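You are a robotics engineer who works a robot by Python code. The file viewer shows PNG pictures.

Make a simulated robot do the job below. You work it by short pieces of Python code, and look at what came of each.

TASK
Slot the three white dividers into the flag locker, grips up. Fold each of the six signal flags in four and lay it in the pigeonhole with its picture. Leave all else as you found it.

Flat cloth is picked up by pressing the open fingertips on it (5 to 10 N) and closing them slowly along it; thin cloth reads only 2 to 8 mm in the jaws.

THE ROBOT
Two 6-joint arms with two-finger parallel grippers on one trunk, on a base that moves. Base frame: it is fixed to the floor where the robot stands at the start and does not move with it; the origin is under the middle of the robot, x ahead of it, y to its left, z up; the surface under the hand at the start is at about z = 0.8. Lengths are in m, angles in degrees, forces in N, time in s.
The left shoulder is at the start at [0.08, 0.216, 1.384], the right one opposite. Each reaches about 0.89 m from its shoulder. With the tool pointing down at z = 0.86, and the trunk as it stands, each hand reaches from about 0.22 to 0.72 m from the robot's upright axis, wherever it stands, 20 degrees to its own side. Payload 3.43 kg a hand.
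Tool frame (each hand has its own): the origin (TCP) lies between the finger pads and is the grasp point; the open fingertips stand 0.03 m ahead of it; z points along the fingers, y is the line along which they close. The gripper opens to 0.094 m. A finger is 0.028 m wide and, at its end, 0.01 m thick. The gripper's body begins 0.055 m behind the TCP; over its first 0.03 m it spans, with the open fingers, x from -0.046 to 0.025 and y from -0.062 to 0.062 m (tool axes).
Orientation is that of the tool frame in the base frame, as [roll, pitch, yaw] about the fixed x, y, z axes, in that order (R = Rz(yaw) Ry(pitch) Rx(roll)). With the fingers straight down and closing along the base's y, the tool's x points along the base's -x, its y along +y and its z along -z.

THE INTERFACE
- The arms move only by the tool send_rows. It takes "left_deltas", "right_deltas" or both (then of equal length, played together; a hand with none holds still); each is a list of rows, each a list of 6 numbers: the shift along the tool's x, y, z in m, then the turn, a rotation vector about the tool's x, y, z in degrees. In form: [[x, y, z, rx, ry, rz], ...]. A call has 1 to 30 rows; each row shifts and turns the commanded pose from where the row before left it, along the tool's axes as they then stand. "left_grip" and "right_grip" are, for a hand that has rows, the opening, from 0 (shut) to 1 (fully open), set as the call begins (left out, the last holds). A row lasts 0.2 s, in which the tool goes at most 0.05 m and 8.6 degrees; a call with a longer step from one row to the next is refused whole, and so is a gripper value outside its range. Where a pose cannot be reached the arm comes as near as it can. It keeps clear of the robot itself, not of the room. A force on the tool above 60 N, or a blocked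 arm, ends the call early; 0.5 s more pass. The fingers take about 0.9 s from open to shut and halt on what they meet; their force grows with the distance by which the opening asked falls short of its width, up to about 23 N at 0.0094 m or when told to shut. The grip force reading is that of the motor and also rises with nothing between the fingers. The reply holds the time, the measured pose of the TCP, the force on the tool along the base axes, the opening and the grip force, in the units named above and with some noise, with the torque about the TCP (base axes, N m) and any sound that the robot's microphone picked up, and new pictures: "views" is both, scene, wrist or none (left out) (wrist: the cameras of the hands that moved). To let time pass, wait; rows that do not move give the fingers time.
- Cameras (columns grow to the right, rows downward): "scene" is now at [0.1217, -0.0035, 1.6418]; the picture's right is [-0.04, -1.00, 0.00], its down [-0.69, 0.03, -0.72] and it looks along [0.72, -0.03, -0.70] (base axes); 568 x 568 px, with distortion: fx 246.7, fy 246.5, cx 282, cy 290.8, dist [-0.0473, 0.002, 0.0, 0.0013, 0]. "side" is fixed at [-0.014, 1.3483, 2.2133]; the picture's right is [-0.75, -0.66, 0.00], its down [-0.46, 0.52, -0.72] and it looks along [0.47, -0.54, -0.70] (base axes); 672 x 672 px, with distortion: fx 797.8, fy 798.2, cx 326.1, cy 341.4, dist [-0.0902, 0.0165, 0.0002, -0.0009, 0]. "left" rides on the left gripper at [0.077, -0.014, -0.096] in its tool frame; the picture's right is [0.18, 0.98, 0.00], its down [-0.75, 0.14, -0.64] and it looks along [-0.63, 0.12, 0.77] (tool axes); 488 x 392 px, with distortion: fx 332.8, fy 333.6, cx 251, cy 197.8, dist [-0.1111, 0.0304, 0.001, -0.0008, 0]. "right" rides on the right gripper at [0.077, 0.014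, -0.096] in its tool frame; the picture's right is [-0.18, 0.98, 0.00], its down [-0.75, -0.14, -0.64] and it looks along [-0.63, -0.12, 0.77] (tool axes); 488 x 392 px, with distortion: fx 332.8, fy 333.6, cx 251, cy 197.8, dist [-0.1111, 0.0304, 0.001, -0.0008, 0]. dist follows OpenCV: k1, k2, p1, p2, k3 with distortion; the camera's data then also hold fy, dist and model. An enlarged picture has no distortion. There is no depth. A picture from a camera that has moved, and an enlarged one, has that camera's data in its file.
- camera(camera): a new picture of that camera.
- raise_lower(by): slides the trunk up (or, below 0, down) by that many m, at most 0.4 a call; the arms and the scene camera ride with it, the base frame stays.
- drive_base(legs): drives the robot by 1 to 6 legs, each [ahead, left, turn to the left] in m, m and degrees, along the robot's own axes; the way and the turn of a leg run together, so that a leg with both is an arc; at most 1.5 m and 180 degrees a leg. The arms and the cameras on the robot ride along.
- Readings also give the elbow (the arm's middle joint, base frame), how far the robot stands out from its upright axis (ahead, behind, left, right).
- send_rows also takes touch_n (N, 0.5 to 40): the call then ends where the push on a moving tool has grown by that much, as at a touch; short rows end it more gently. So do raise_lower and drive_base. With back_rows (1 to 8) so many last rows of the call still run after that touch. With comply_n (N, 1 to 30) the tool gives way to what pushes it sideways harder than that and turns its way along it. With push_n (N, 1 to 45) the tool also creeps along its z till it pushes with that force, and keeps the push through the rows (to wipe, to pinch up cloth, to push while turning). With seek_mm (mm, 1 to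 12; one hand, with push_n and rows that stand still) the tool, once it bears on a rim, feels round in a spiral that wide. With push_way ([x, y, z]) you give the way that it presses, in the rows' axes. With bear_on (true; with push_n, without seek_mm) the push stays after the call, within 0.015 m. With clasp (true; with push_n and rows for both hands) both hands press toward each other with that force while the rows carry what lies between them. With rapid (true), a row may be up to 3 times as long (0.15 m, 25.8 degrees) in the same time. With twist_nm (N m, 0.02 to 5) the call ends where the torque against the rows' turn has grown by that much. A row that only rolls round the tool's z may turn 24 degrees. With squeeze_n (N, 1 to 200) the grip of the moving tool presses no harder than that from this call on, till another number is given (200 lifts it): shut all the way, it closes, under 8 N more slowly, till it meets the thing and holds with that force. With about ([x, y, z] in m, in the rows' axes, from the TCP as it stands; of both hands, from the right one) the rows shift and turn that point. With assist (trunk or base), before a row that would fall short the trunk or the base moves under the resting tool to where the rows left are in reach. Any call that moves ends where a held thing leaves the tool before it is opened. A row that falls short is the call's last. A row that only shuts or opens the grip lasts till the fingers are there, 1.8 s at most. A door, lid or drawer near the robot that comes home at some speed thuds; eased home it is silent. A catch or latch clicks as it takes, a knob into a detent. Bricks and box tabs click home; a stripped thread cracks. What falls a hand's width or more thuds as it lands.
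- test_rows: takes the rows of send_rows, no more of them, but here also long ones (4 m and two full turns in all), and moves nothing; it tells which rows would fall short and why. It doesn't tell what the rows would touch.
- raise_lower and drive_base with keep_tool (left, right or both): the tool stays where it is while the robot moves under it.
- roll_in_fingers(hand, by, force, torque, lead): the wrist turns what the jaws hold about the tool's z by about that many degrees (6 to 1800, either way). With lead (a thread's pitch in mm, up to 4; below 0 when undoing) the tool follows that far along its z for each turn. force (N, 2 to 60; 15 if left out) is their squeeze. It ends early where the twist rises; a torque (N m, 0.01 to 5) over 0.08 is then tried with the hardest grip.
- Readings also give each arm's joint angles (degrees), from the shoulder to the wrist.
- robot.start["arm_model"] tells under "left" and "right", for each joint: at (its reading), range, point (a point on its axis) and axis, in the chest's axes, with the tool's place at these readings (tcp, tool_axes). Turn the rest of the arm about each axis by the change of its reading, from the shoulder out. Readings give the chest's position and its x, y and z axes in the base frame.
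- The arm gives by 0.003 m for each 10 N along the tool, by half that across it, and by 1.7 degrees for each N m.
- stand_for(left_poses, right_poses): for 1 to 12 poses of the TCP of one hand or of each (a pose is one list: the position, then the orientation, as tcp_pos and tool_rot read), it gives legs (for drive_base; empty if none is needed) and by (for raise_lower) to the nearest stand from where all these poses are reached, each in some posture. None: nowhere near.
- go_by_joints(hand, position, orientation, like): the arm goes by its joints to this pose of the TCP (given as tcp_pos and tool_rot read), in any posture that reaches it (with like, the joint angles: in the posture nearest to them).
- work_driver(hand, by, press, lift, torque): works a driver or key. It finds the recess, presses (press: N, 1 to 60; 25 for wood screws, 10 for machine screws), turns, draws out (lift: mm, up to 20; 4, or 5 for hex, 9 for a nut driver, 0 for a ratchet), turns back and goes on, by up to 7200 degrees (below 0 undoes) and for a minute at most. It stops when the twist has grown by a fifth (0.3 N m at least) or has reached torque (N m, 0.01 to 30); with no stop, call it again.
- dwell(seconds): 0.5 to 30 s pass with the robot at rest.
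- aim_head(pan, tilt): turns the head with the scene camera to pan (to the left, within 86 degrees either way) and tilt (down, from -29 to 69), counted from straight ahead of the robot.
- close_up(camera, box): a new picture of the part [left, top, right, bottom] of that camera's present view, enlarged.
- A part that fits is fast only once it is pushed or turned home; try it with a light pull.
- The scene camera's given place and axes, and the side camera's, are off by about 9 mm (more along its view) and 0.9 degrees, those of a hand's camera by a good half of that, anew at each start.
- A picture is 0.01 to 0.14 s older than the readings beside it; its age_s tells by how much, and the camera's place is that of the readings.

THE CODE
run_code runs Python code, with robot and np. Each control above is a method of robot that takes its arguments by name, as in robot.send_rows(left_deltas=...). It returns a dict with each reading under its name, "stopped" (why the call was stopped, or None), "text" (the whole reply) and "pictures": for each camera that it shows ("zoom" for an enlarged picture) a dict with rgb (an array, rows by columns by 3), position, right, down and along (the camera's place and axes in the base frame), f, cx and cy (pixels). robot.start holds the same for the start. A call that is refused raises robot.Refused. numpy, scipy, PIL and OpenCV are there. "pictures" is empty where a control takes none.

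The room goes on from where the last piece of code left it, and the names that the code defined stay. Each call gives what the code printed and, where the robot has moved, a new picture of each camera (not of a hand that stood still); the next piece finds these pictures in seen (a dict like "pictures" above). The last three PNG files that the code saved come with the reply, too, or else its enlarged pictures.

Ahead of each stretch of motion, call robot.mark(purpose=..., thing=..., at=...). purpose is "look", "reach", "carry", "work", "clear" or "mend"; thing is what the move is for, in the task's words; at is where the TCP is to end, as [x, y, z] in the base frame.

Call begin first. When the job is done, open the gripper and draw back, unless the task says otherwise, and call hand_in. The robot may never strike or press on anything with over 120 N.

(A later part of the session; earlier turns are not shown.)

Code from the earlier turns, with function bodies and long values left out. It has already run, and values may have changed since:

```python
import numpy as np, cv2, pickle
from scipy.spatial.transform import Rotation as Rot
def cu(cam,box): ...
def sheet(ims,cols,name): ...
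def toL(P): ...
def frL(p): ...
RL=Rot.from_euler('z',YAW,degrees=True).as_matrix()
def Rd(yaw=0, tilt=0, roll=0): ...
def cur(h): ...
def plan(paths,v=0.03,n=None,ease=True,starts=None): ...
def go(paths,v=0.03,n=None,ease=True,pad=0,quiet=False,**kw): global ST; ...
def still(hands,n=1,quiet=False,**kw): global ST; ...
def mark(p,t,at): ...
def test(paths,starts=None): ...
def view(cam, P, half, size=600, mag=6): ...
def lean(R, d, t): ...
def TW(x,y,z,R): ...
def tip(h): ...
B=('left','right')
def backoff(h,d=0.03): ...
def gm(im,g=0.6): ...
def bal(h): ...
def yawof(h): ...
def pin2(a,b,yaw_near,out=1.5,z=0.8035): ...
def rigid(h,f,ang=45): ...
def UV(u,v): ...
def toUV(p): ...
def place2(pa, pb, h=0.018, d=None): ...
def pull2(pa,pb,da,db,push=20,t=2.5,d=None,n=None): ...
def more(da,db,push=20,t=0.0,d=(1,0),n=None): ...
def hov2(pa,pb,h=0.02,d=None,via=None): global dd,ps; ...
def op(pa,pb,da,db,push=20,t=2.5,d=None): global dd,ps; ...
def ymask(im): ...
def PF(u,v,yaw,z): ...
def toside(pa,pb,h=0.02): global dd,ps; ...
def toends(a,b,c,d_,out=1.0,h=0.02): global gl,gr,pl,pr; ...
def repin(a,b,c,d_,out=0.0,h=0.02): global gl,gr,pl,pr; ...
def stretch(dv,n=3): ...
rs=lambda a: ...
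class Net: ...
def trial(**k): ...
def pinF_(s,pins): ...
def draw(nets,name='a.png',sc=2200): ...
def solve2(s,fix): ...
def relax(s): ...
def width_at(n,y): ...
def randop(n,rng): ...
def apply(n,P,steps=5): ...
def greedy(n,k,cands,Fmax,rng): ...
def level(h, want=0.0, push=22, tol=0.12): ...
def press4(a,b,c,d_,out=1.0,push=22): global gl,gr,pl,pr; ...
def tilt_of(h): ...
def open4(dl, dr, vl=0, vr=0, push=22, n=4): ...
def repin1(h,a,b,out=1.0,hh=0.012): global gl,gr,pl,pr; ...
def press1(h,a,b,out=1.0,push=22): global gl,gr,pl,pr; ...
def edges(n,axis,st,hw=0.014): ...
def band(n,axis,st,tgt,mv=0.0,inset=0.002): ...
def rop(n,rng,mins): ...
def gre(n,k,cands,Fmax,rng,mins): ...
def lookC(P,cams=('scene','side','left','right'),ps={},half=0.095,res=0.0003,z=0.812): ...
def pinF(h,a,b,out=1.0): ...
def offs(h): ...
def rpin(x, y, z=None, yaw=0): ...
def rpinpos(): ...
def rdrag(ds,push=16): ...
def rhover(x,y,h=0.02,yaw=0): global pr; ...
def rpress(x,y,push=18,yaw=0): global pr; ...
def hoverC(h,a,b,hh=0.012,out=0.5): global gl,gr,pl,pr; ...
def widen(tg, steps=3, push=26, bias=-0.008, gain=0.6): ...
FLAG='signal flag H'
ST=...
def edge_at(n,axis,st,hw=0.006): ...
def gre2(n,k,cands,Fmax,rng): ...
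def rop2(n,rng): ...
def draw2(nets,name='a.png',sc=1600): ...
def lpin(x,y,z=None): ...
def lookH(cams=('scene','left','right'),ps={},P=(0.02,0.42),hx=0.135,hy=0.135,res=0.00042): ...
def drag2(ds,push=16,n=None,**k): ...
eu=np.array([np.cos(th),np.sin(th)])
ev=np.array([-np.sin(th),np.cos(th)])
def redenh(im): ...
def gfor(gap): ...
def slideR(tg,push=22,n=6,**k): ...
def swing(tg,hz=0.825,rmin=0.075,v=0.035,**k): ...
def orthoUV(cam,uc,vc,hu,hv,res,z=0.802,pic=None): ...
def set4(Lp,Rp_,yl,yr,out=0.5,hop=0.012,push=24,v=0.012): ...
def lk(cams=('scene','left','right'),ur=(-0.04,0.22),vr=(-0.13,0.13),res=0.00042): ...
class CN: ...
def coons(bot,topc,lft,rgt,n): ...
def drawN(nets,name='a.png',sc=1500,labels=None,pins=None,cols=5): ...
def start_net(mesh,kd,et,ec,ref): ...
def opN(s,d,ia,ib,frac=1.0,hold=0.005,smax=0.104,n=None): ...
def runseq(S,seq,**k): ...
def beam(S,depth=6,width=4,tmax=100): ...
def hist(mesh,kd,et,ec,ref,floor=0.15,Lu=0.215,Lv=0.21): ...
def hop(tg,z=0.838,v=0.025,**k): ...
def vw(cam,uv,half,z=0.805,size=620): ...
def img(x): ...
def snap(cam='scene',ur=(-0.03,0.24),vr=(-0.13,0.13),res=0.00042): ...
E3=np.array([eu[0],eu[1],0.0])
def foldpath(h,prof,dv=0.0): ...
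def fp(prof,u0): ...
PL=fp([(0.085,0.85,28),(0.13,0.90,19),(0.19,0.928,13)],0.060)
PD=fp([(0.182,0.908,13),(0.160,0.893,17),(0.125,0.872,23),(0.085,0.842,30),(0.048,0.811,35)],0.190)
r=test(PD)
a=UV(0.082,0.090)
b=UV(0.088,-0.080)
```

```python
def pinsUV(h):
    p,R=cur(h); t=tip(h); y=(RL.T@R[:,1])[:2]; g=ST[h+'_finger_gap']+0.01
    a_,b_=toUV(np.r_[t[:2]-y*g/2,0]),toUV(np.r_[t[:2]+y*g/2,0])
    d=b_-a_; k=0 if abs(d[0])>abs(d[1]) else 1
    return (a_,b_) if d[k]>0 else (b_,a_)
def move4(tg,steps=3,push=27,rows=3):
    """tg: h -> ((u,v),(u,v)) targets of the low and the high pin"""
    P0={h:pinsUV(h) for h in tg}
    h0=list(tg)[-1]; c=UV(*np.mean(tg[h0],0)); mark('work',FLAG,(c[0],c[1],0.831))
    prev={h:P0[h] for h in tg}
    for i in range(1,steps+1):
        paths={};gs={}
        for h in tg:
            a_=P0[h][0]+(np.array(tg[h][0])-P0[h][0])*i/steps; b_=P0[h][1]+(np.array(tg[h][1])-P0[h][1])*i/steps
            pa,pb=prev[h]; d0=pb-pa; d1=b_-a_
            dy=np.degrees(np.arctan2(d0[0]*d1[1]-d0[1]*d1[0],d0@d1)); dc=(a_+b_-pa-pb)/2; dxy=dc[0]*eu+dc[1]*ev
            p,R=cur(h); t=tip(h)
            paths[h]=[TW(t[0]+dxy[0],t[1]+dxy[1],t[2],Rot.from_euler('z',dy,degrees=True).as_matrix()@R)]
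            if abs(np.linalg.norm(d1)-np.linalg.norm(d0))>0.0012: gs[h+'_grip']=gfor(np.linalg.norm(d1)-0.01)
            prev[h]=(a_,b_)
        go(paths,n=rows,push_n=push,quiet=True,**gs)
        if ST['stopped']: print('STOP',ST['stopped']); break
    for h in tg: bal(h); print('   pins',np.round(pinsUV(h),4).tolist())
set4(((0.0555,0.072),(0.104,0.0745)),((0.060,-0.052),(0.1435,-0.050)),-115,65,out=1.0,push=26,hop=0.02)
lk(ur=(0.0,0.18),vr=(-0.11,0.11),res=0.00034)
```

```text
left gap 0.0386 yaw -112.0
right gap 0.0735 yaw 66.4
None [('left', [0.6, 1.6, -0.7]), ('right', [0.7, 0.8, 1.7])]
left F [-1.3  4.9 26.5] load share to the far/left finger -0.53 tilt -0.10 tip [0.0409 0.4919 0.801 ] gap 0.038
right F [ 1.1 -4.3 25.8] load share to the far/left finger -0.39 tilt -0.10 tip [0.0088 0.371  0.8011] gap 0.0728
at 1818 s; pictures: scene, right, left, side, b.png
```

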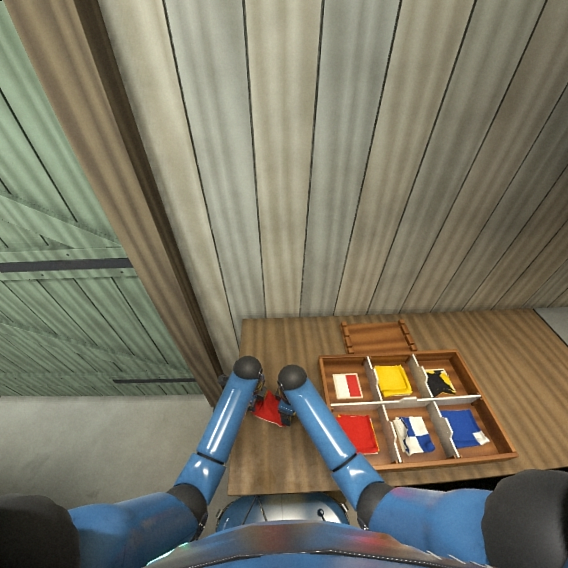

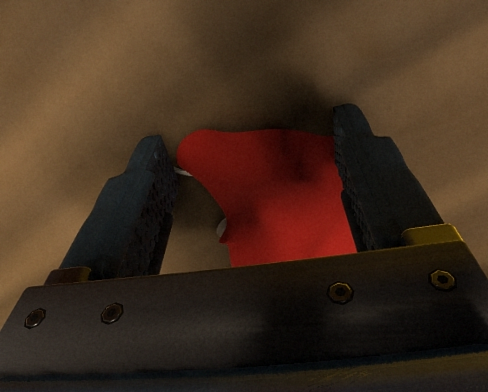

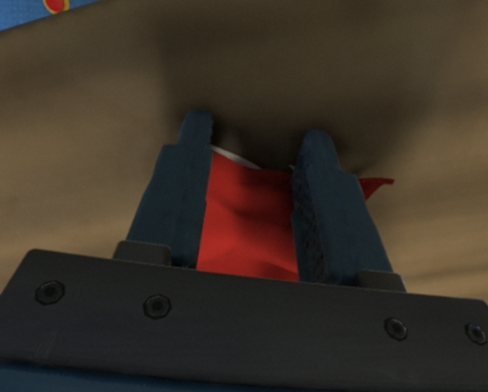

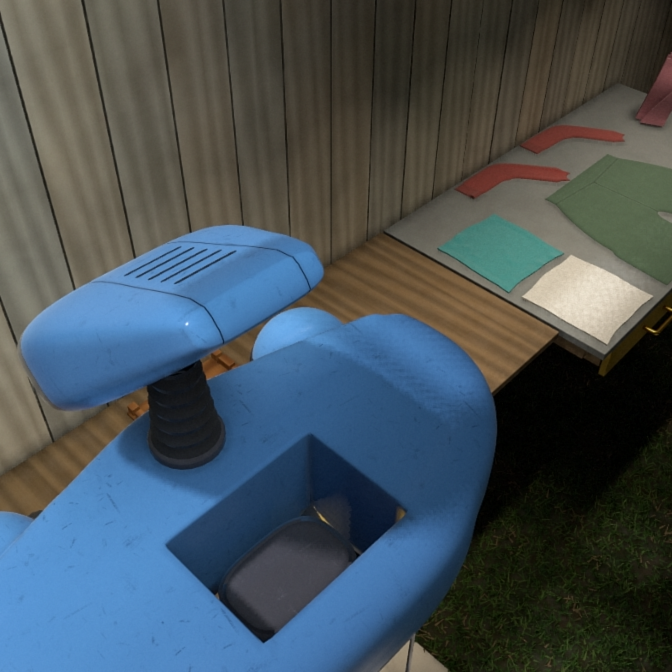

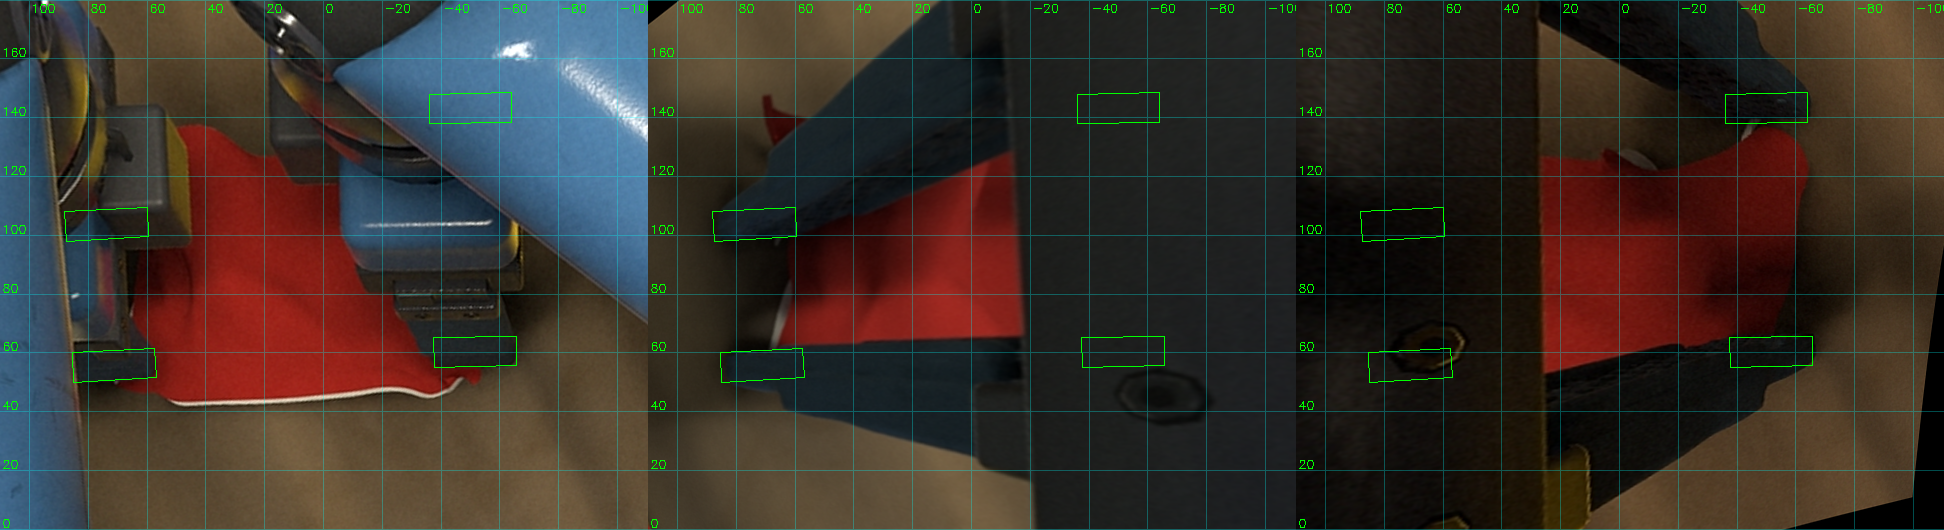

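```python
widen({'left':(0,0,0.001),'right':(0,0,-0.001)},steps=1,push=27,bias=0.004)
move4({'left':((0.0555,0.075),(0.116,0.098)),'right':((0.060,-0.055),(0.147,-0.072))},steps=3)
lk(ur=(0.0,0.18),vr=(-0.11,0.11),res=0.00034)
```

```text
left F [-3.1  1.8 28.3] off -0.008 tilt -0.10 [0.0409 0.492  0.801 ] 0.038
right F [ 1.6 -1.5 26.8] off -0.010 tilt -0.10 [0.0088 0.3709 0.801 ] 0.0728
left F [-5.1 -1.9 26.8] load share to the far/left finger -0.11 tilt -0.30 tip [0.0507 0.5004 0.8008] gap 0.054
   pins [[0.0551, 0.0732], [0.1151, 0.0953]]
right F [ 2.7  7.3 26.2] load share to the far/left finger -0.13 tilt -0.10 tip [0.0056 0.3618 0.8009] gap 0.0788
   pins [[0.0592, -0.0521], [0.1464, -0.0687]]
at 1822 s; pictures: scene, right, left, side, b.png
```

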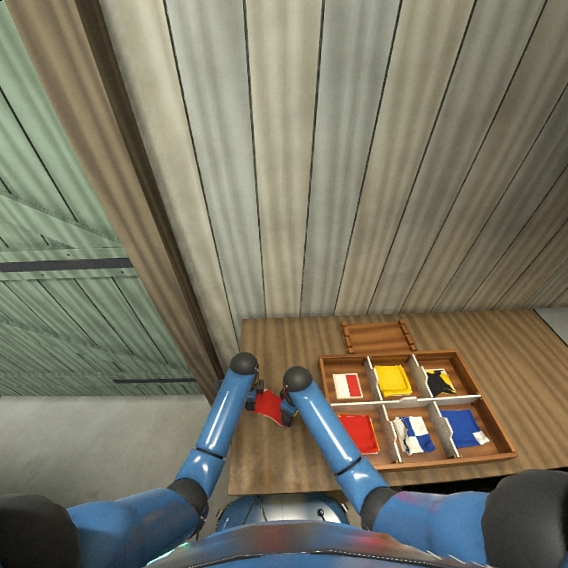

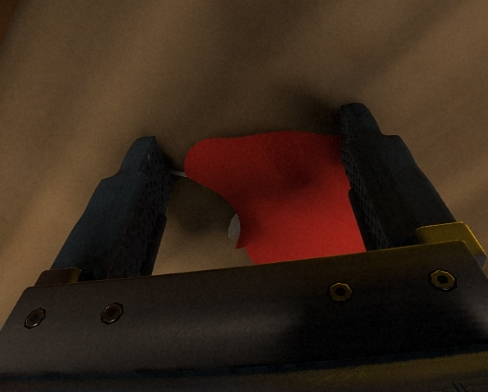

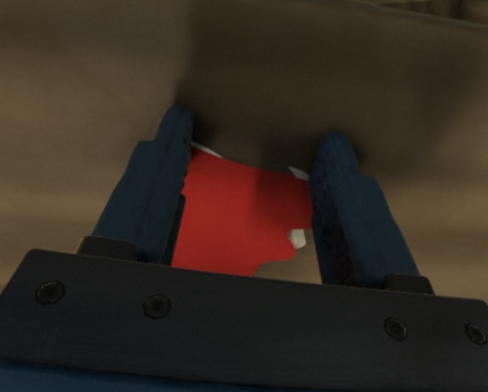

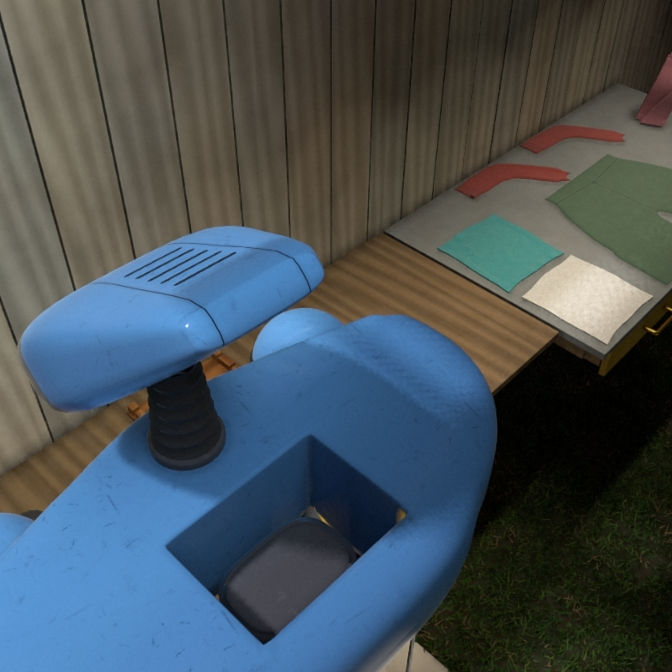

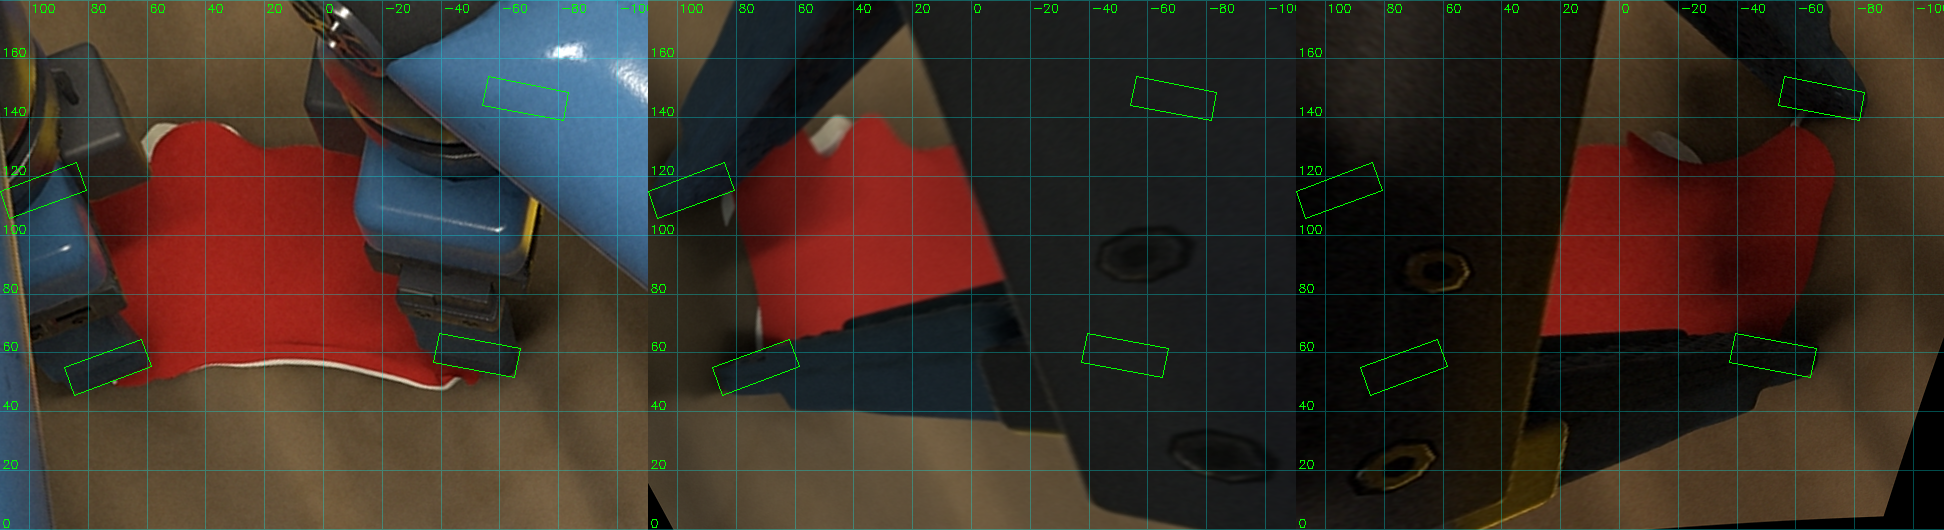

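```python
i1=img(cu('left',[230,120,380,270])); i2=img(cu('right',[130,110,270,250]))
i3=img(vw('scene',(0.095,0.03),0.07,size=900))
sheet([cv2.resize(gm(i1,0.55),(660,660)),cv2.resize(gm(i2,0.55),(660,660)),cv2.resize(redenh(i3),(660,660))],3,'c.png')
```

```text
at 1822 s; pictures: c.png
```

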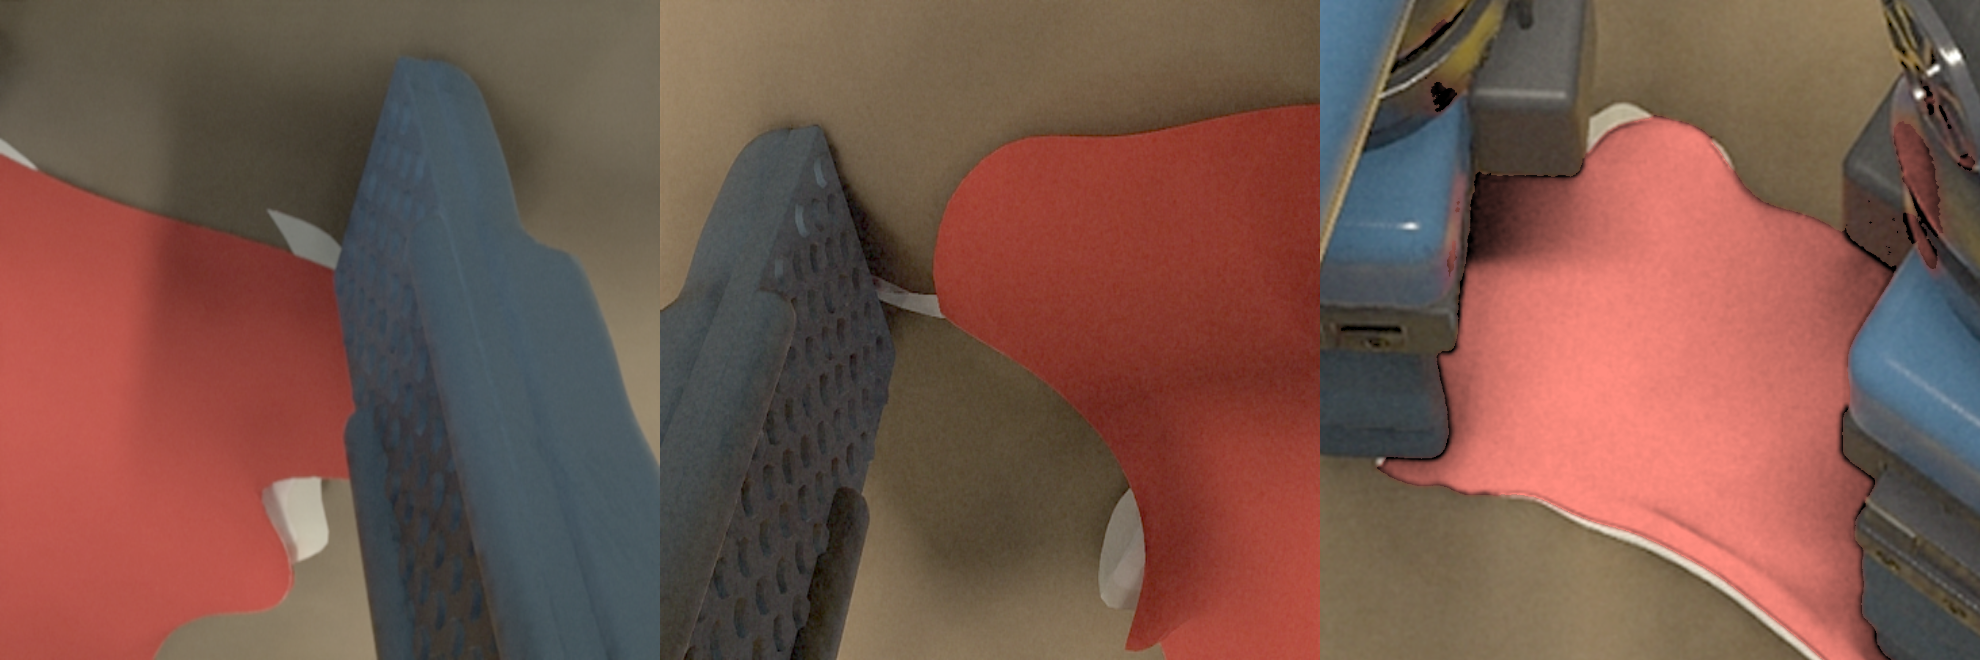

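```python
wl,gl,_=pin2(UV(0.052,0.080),UV(0.108,0.102),-100,out=1.0,z=0.831)
t=tip('left'); mark('reach',FLAG,toL(wl[0]))
go({'left':[TW(t[0],t[1],t[2]+0.02,cur('left')[1]),wl]},v=0.012,quiet=True,left_grip=gl)
print(tip('left'),pinsUV('left'))
i1=img(cu('left',[200,110,400,270]))
sheet([cv2.resize(gm(i1,0.6),(750,600))],1,'c.png')
lk(cams=('scene','left'),ur=(0.03,0.17),vr=(0.0,0.13),res=0.0002)
```

```text
[0.0513 0.5117 0.8181] (array([0.053 , 0.0835]), array([0.1086, 0.106 ]))
at 1824 s; pictures: scene, left, side, c.png, b.png
```

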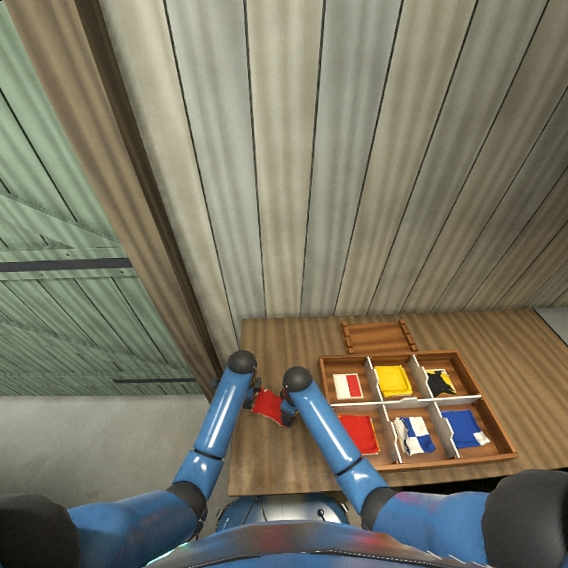

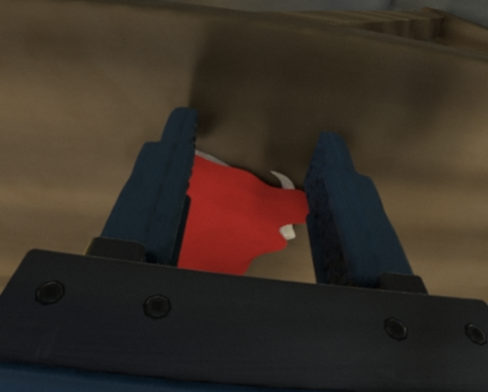

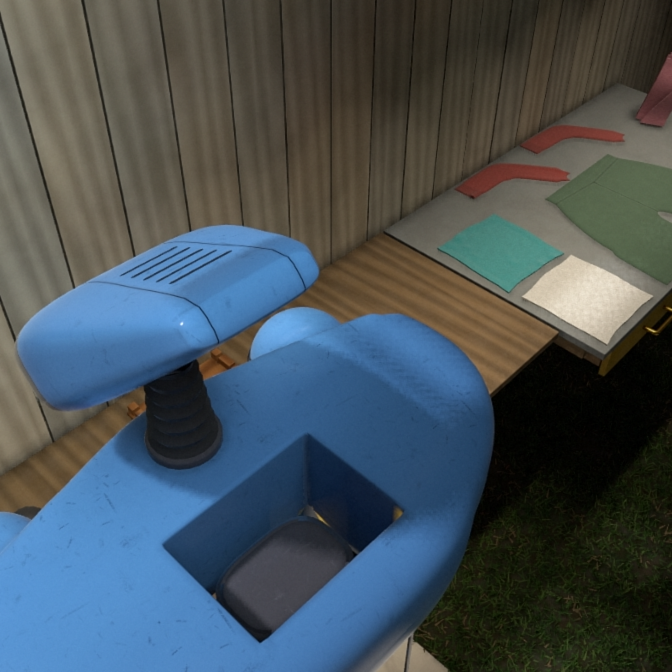

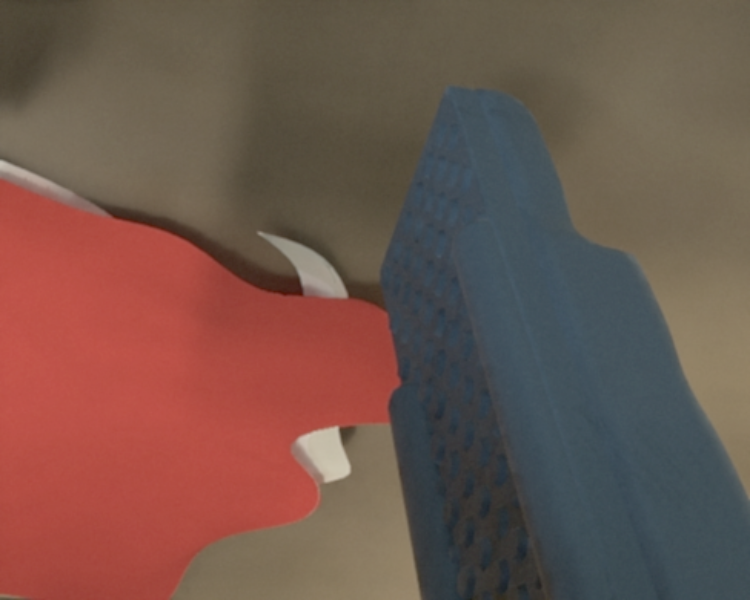

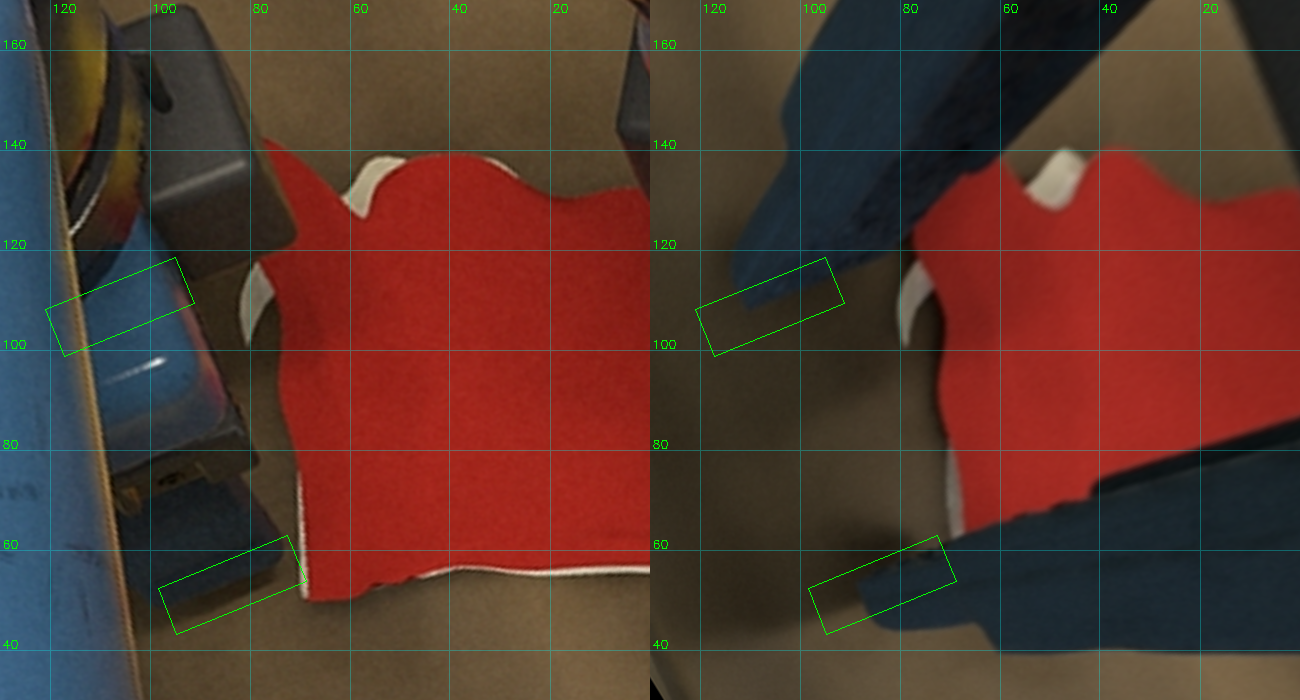

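```python
set4(((0.0525,0.0765),(0.1015,0.0895)),None,-100,65,out=1.0,push=26,hop=0.008,v=0.008)
widen({'left':(0,0,0.001)},steps=1,push=27,bias=0.004)
move4({'left':((0.0525,0.078),(0.116,0.101))},steps=2)
lk(cams=('scene','left'),ur=(0.03,0.17),vr=(0.0,0.13),res=0.0002)
```

```text
left gap 0.0407 yaw -100.1
None [('left', [0.3, 1.0, -1.8])]
left F [-1.5  4.1 25.5] load share to the far/left finger -1.00 tilt -0.20 tip [0.0432 0.5025 0.8009] gap 0.0414
left F [-3.9  2.  26.8] off 0.007 tilt -0.50 [0.0446 0.5024 0.8008] 0.0312
left F [ 3.8  0.2 31.8] load share to the far/left finger -0.29 tilt -0.30 tip [0.0454 0.5022 0.8008] gap 0.0372
   pins [[0.0567, 0.0776], [0.1023, 0.0896]]
at 1832 s; pictures: scene, left, side, b.png
```

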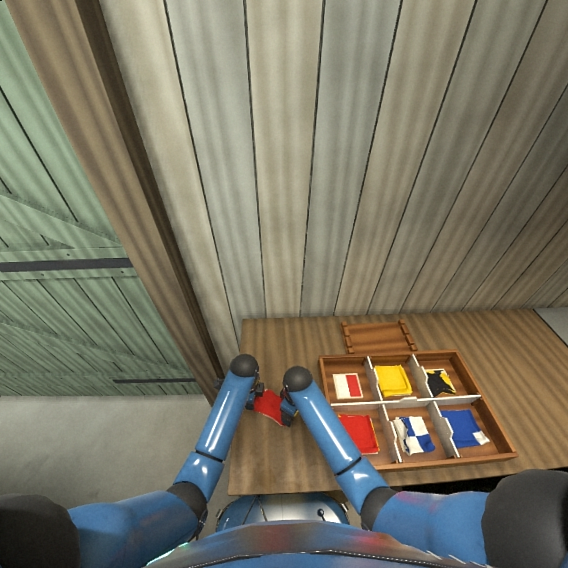

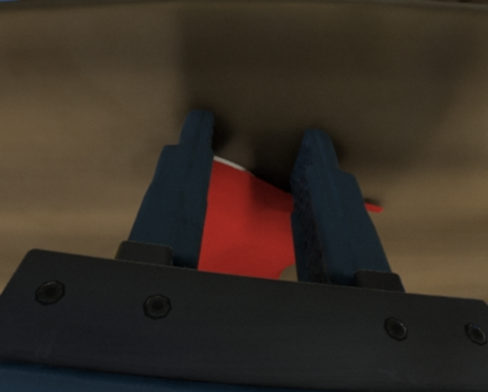

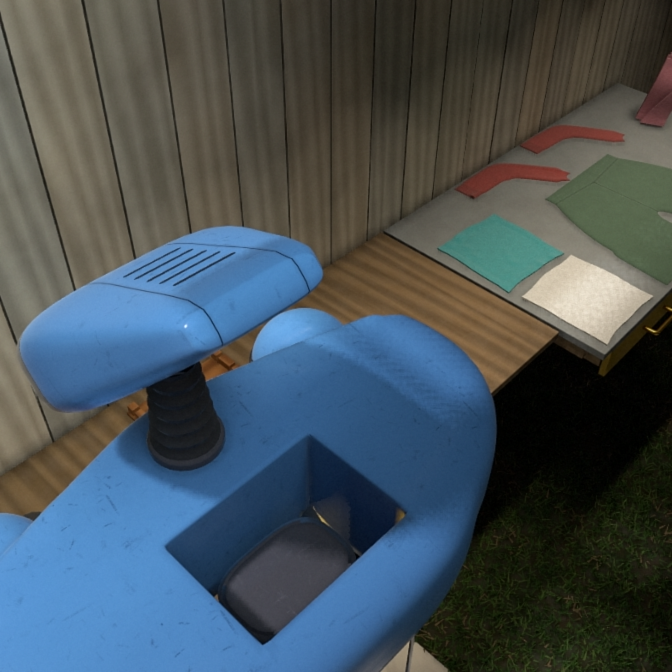

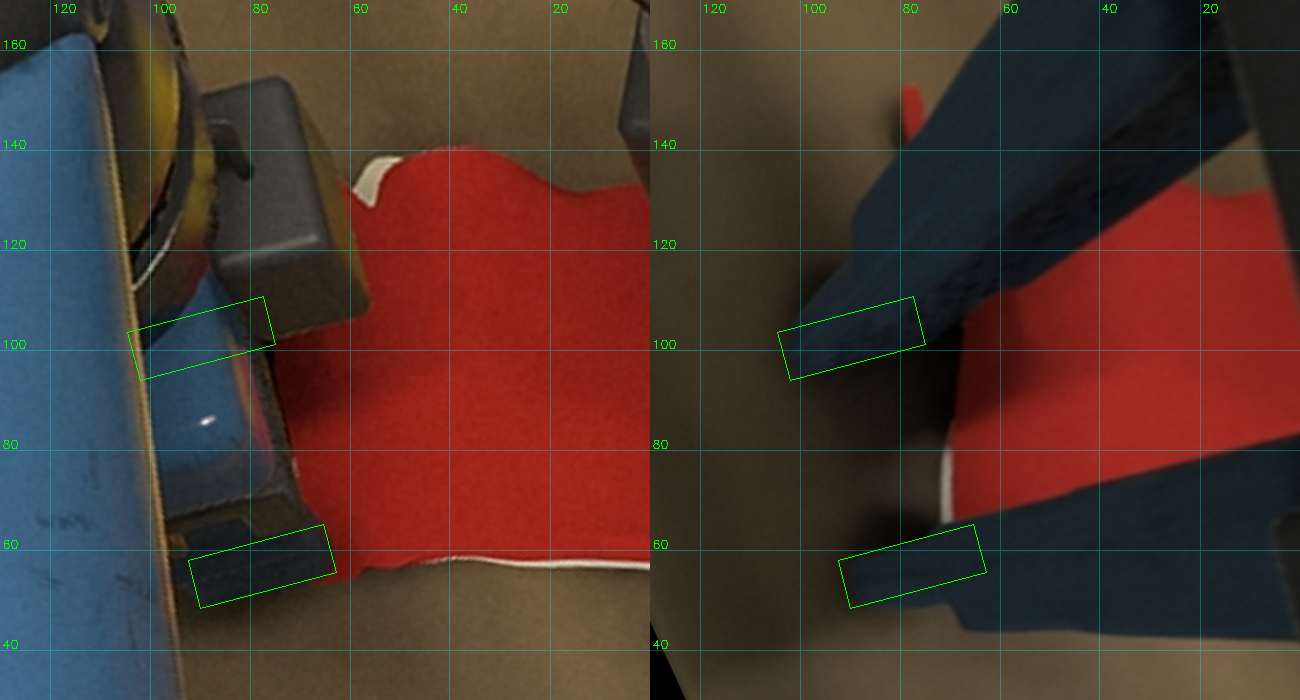

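```python
print(ST['text'])
r=robot.dwell(seconds=0.5); print(r['text'])
```

```text
time_s: 1830.5
left_tcp_pos: [0.8616, 1.1234, 0.8308]
left_tool_rot: [-179.7, -0.5, 76.7]
left_ft_force: [3.8, 0.2, 31.8]
left_moment: [-0.53, 0.24, 0.02]
left_finger_gap: 0.0372
left_grasp_force: 0.0
left_joint angles: [-19.2, 4.3, 0.0, 91.7, -0.4, -96.6, -81.1]
left_elbow: [0.57, 1.242, 1.038]
right_tcp_pos: [0.814, 0.9852, 0.8309]
right_tool_rot: [179.9, 0.6, -129.0]
right_ft_force: [1.9, 6.5, 25.3]
right_moment: [0.05, 0.17, -0.11]
right_finger_gap: 0.0784
right_grasp_force: 0.2
right_joint angles: [-27.2, 0.5, 0.0, 96.1, 0.5, -96.4, -26.7]
right_elbow: [0.525, 0.8521, 1.034]
left joints allow a turn about the tool's z of: [90.0, -240.0]
trunk travel left (down, up): [-0.728, 0.112]
robot x, y, heading: [0.4174, 1.0543, -3.0]
stands out: [0.49, 0.36, 0.34, 0.34]
chest position: [0.4144, 1.0555, 1.3963]
chest axes: [[0.9987, -0.0515, 0.0043], [0.0515, 0.9987, -0.0005], [-0.0043, 0.0007, 1.0]]
head pan, tilt: [-2.2, 44.0]
time_s: 1834.6
left_tcp_pos: [0.8616, 1.1234, 0.8308]
left_tool_rot: [-179.7, -0.4, 76.8]
left_ft_force: [1.1, 0.2, 31.2]
left_mean force: [1.25, 0.24, 31.25]
left_moment: [-0.55, 0.26, -0.03]
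left_finger_gap: 0.0372
left_grasp_force: 0.0
left_joint angles: [-19.2, 4.3, 0.0, 91.7, -0.3, -96.6, -81.0]
left_elbow: [0.57, 1.242, 1.038]
right_tcp_pos: [0.814, 0.9852, 0.8309]
right_tool_rot: [179.9, 0.6, -129.0]
right_ft_force: [2.2, 6.5, 25.3]
right_mean force: [2.16, 6.44, 25.26]
right_moment: [0.05, 0.18, -0.11]
right_finger_gap: 0.0784
right_grasp_force: 0.0
right_joint angles: [-27.2, 0.5, 0.0, 96.1, 0.5, -96.4, -26.7]
right_elbow: [0.525, 0.8521, 1.034]
trunk travel left (down, up): [-0.728, 0.112]
robot x, y, heading: [0.4174, 1.0543, -3.0]
stands out: [0.49, 0.36, 0.34, 0.34]
chest position: [0.4144, 1.0555, 1.3963]
chest axes: [[0.9987, -0.0515, 0.0043], [0.0515, 0.9987, -0.0005], [-0.0043, 0.0007, 1.0]]
head pan, tilt: [-2.2, 44.0]
at 1835 s; pictures: scene, side
```

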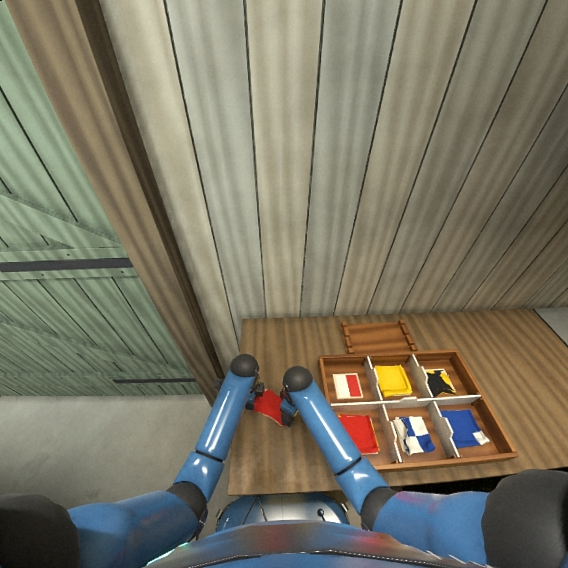

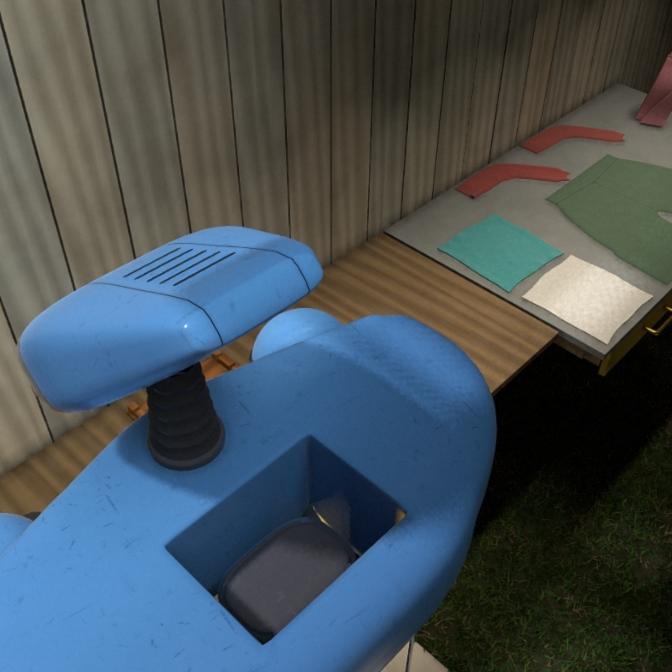

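```python
_go=go; _mark=mark
def go(paths,**k):
    for h,ws in paths.items():
        w=ws[-1]; print('DRY',h,toUV(toL(w[0]+0.03*w[1][:,2])),np.degrees(Rot.from_matrix(w[1]@cur(h)[1].T).as_rotvec()),k)
    print(plan(paths,n=k.get('n')))
def mark(*a): pass
try:
    print(toUV(tip('left')),pinsUV('left'))
    widen({'left':(0,0,0.001)},steps=1,push=27,bias=0.004)
    move4({'left':((0.0525,0.078),(0.116,0.101))},steps=2)
finally:
    go=_go; mark=_mark
```

```text
[0.0795 0.0836] (array([0.0567, 0.0776]), array([0.1023, 0.0896]))
DRY left [0.0795 0.0846] [0.0803 0.3399 0.    ] {'n': 2, 'pad': 1, 'push_n': 27, 'quiet': True}
{'left_deltas': [[0.0004833557116052258, 0.00021931955481561757, 3.827428764983099e-06, 0.17464510895941604, -3.754138099272401e-17, 0.001524125668538184], [0.00048336154570229186, 0.00021931734463783207, 3.158916624300366e-06, 0.17464510895941618, 3.577415235023824e-17, 0.001524125668524605]]}
left F [ 3.8  0.4 31.8] off -0.007 tilt -0.30 [0.0454 0.5022 0.8008] 0.0372
DRY left [0.0819 0.0866] [-0.     -0.      2.9977] {'n': 3, 'push_n': 27, 'quiet': True, 'left_grip': 0.5033333551069986}
{'left_deltas': [[0.000749845396135109, 0.0010180146582203465, 1.2135303401679769e-06, 0.008719927831380604, -0.005231799980520978, -0.9991910625712896], [0.0007319790400298127, 0.0010309360504224857, 9.899540054723411e-07, 0.00871992783138058, -0.005231799980520946, -0.9991910625712976], [0.000713890053540496, 0.0010435438848917747, 7.660765778921734e-07, 0.00871992783138072, -0.005231799980520737, -0.9991910625712813]]}
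DRY left [0.0819 0.0866] [-0.     -0.      2.0945] {'n': 3, 'push_n': 27, 'quiet': True, 'left_grip': 0.6120960306548496}
{'left_deltas': [[0.000748959750304148, 0.0010166770495346985, 1.2128050868487949e-06, 0.006092640788366592, -0.003655474973449492, -0.6981379136287311], [0.0007365165185204915, 0.001025727401695808, 1.056825193361061e-06, 0.006092640788366584, -0.003655474973449499, -0.6981379136287402], [0.0007239639265405574, 0.0010346254507554084, 9.006883795007872e-07, 0.006092640788366643, -0.003655474973449443, -0.6981379136287363]]}
left F [ 3.8  0.2 31.8] load share to the far/left finger -0.29 tilt -0.30 tip [0.0454 0.5022 0.8008] gap 0.0372
   pins [[0.0567, 0.0776], [0.1023, 0.0896]]
at 1835 s; pictures: none, as the robot has not moved
```

```python
move4({'left':((0.0555,0.078),(0.110,0.096))},steps=1,push=20,rows=4)
print(ST['text'])
lk(cams=('scene','left'),ur=(0.03,0.17),vr=(0.0,0.13),res=0.0002)
```

```text
left F [-1.2 -1.1 23.5] load share to the far/left finger 0.08 tilt -0.40 tip [0.0453 0.5022 0.8009] gap 0.0374
   pins [[0.0565, 0.0775], [0.1023, 0.0898]]
time_s: 1835.8
left_tcp_pos: [0.8616, 1.1235, 0.8309]
left_tool_rot: [-179.6, -0.4, 76.9]
left_ft_force: [-1.2, -1.1, 23.5]
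left_moment: [-0.55, 0.12, -0.06]
left_finger_gap: 0.0374
left_grasp_force: 0.0
left_joint angles: [-19.2, 4.3, 0.0, 91.7, -0.3, -96.6, -80.9]
left_elbow: [0.57, 1.242, 1.038]
right_tcp_pos: [0.814, 0.9852, 0.8309]
right_tool_rot: [179.9, 0.6, -129.0]
right_ft_force: [2.1, 6.4, 25.0]
right_moment: [0.06, 0.16, -0.11]
right_finger_gap: 0.0784
right_grasp_force: 0.1
right_joint angles: [-27.2, 0.5, 0.0, 96.1, 0.5, -96.4, -26.7]
right_elbow: [0.525, 0.8521, 1.034]
left joints allow a turn about the tool's z of: [90.0, -240.0]
trunk travel left (down, up): [-0.728, 0.112]
robot x, y, heading: [0.4174, 1.0543, -3.0]
stands out: [0.49, 0.36, 0.34, 0.34]
chest position: [0.4144, 1.0555, 1.3963]
chest axes: [[0.9987, -0.0515, 0.0044], [0.0515, 0.9987, -0.0005], [-0.0043, 0.0007, 1.0]]
head pan, tilt: [-2.2, 44.0]
at 1838 s; pictures: scene, side, b.png
```

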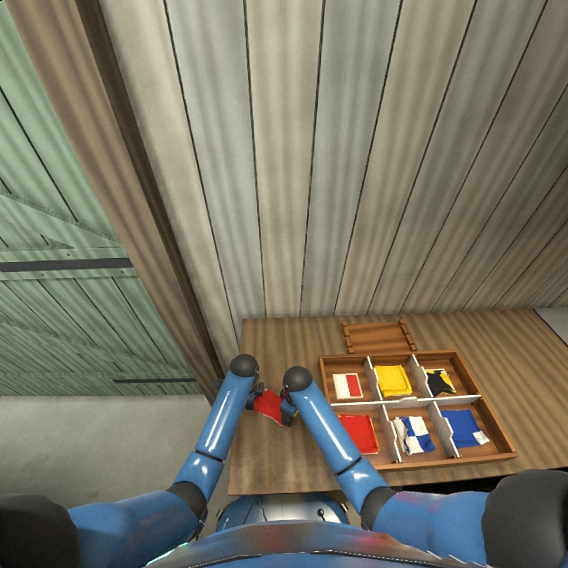

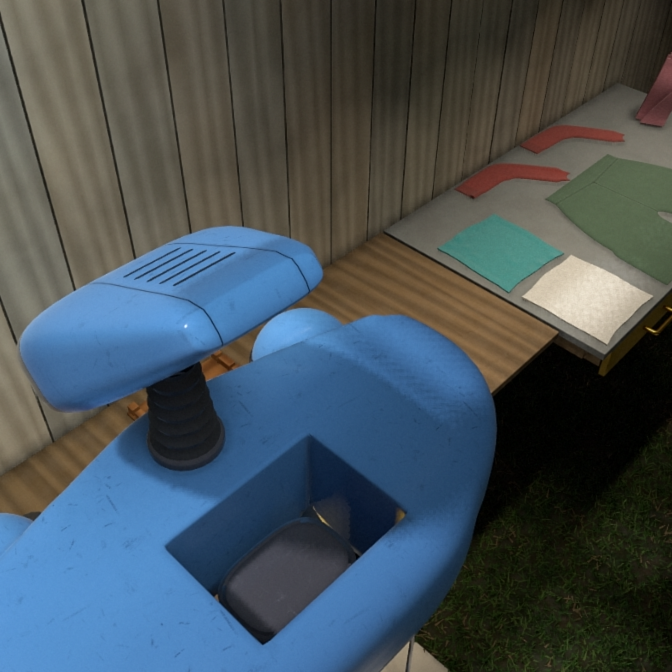

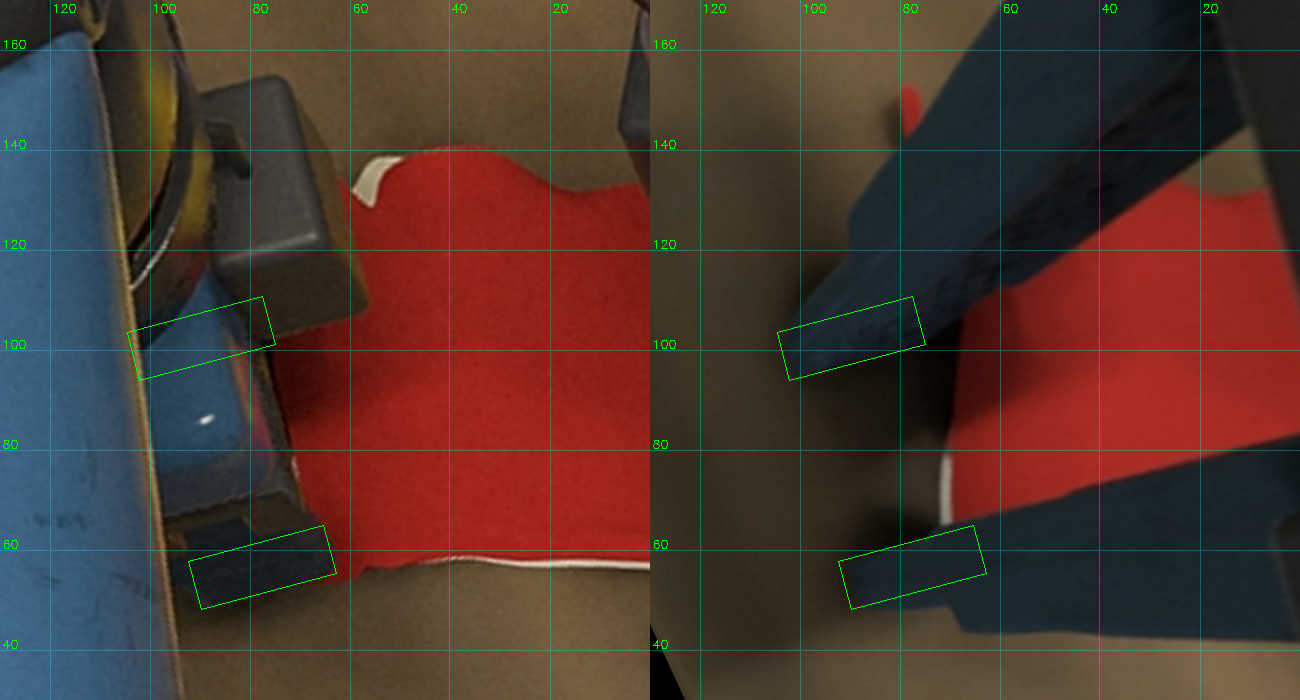

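```python
still(['left'],n=4,push_n=10,quiet=True); bal('left'); print(pinsUV('left'))
lk(cams=('scene','left'),ur=(0.03,0.17),vr=(0.0,0.13),res=0.0002)
```

```text
left F [-2.8 -1.7 10.1] load share to the far/left finger 0.91 tilt -0.50 tip [0.0453 0.5024 0.8009] gap 0.0384
(array([0.056 , 0.0772]), array([0.1026, 0.0903]))
at 1845 s; pictures: scene, left, side, b.png
```

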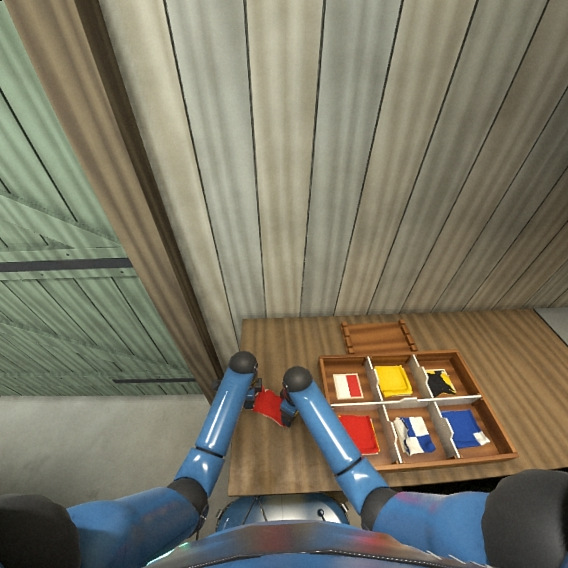

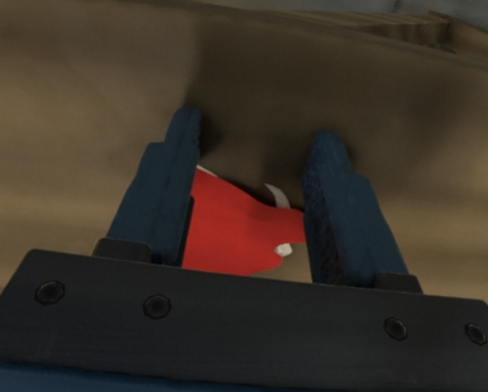

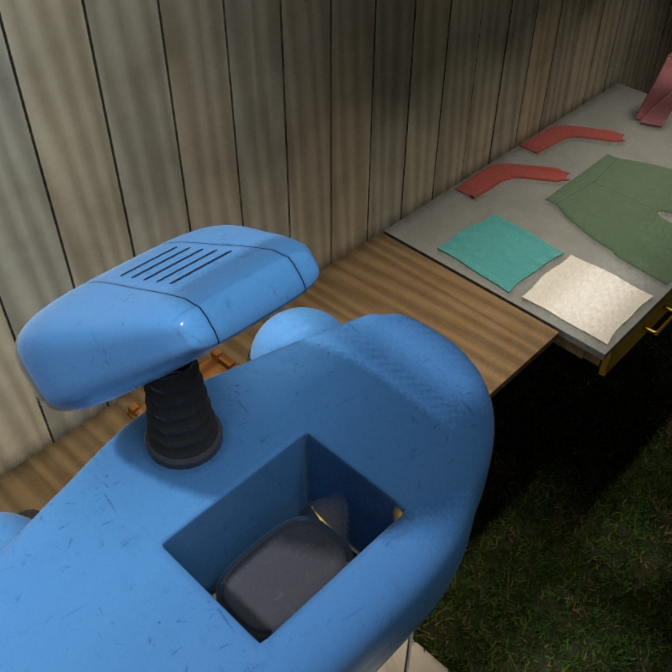

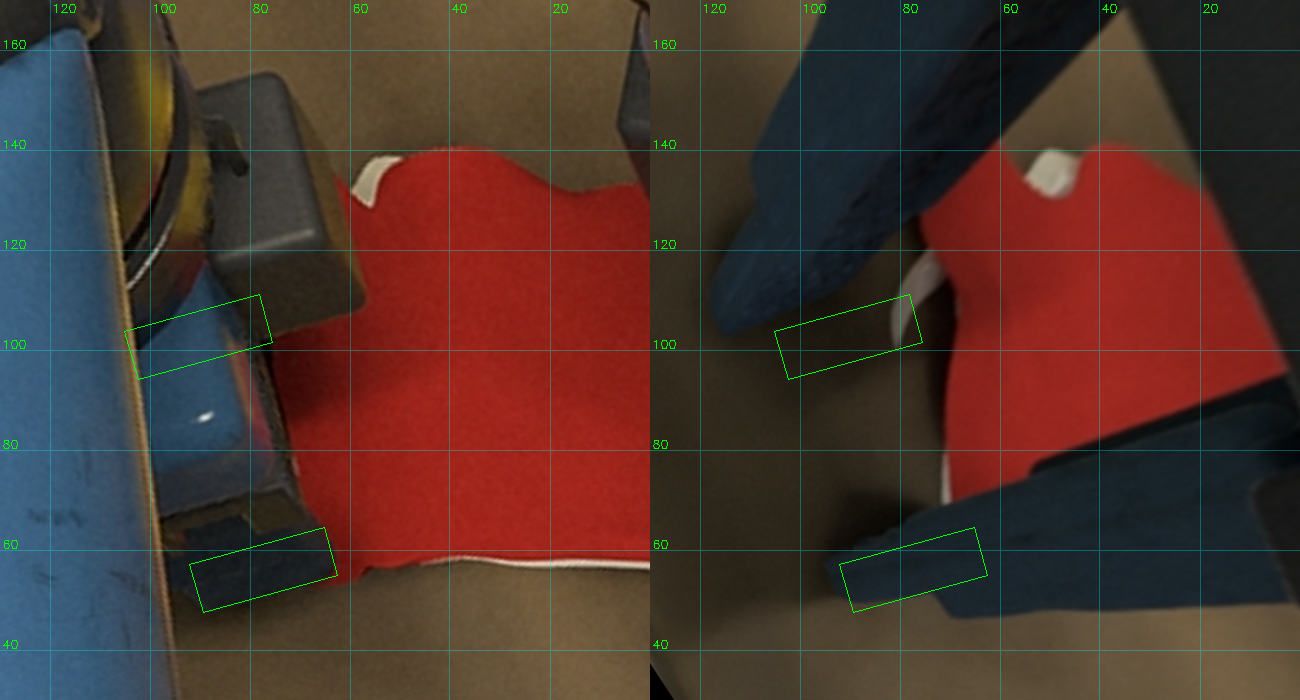

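```python
ST=robot.dwell(seconds=0.5); bal('left'); print(pinsUV('left'))
t=tip('left'); mark('mend',FLAG,(t[0],t[1],0.84))
go({'left':[TW(t[0],t[1],t[2]+0.012,cur('left')[1])]},n=2,quiet=True); print(tip('left'),pinsUV('left'))
lk(cams=('scene','left'),ur=(0.03,0.17),vr=(0.0,0.13),res=0.0002)
```

```text
left F [ 0.8  0.6 -0.9] load share to the far/left finger 2.13 tilt -0.40 tip [0.055  0.5093 0.8016] gap 0.0474
(array([0.0589, 0.0826]), array([0.1114, 0.1057]))
[0.0547 0.5093 0.8136] (array([0.0586, 0.0824]), array([0.1112, 0.1055]))
at 1851 s; pictures: scene, left, side, b.png
```

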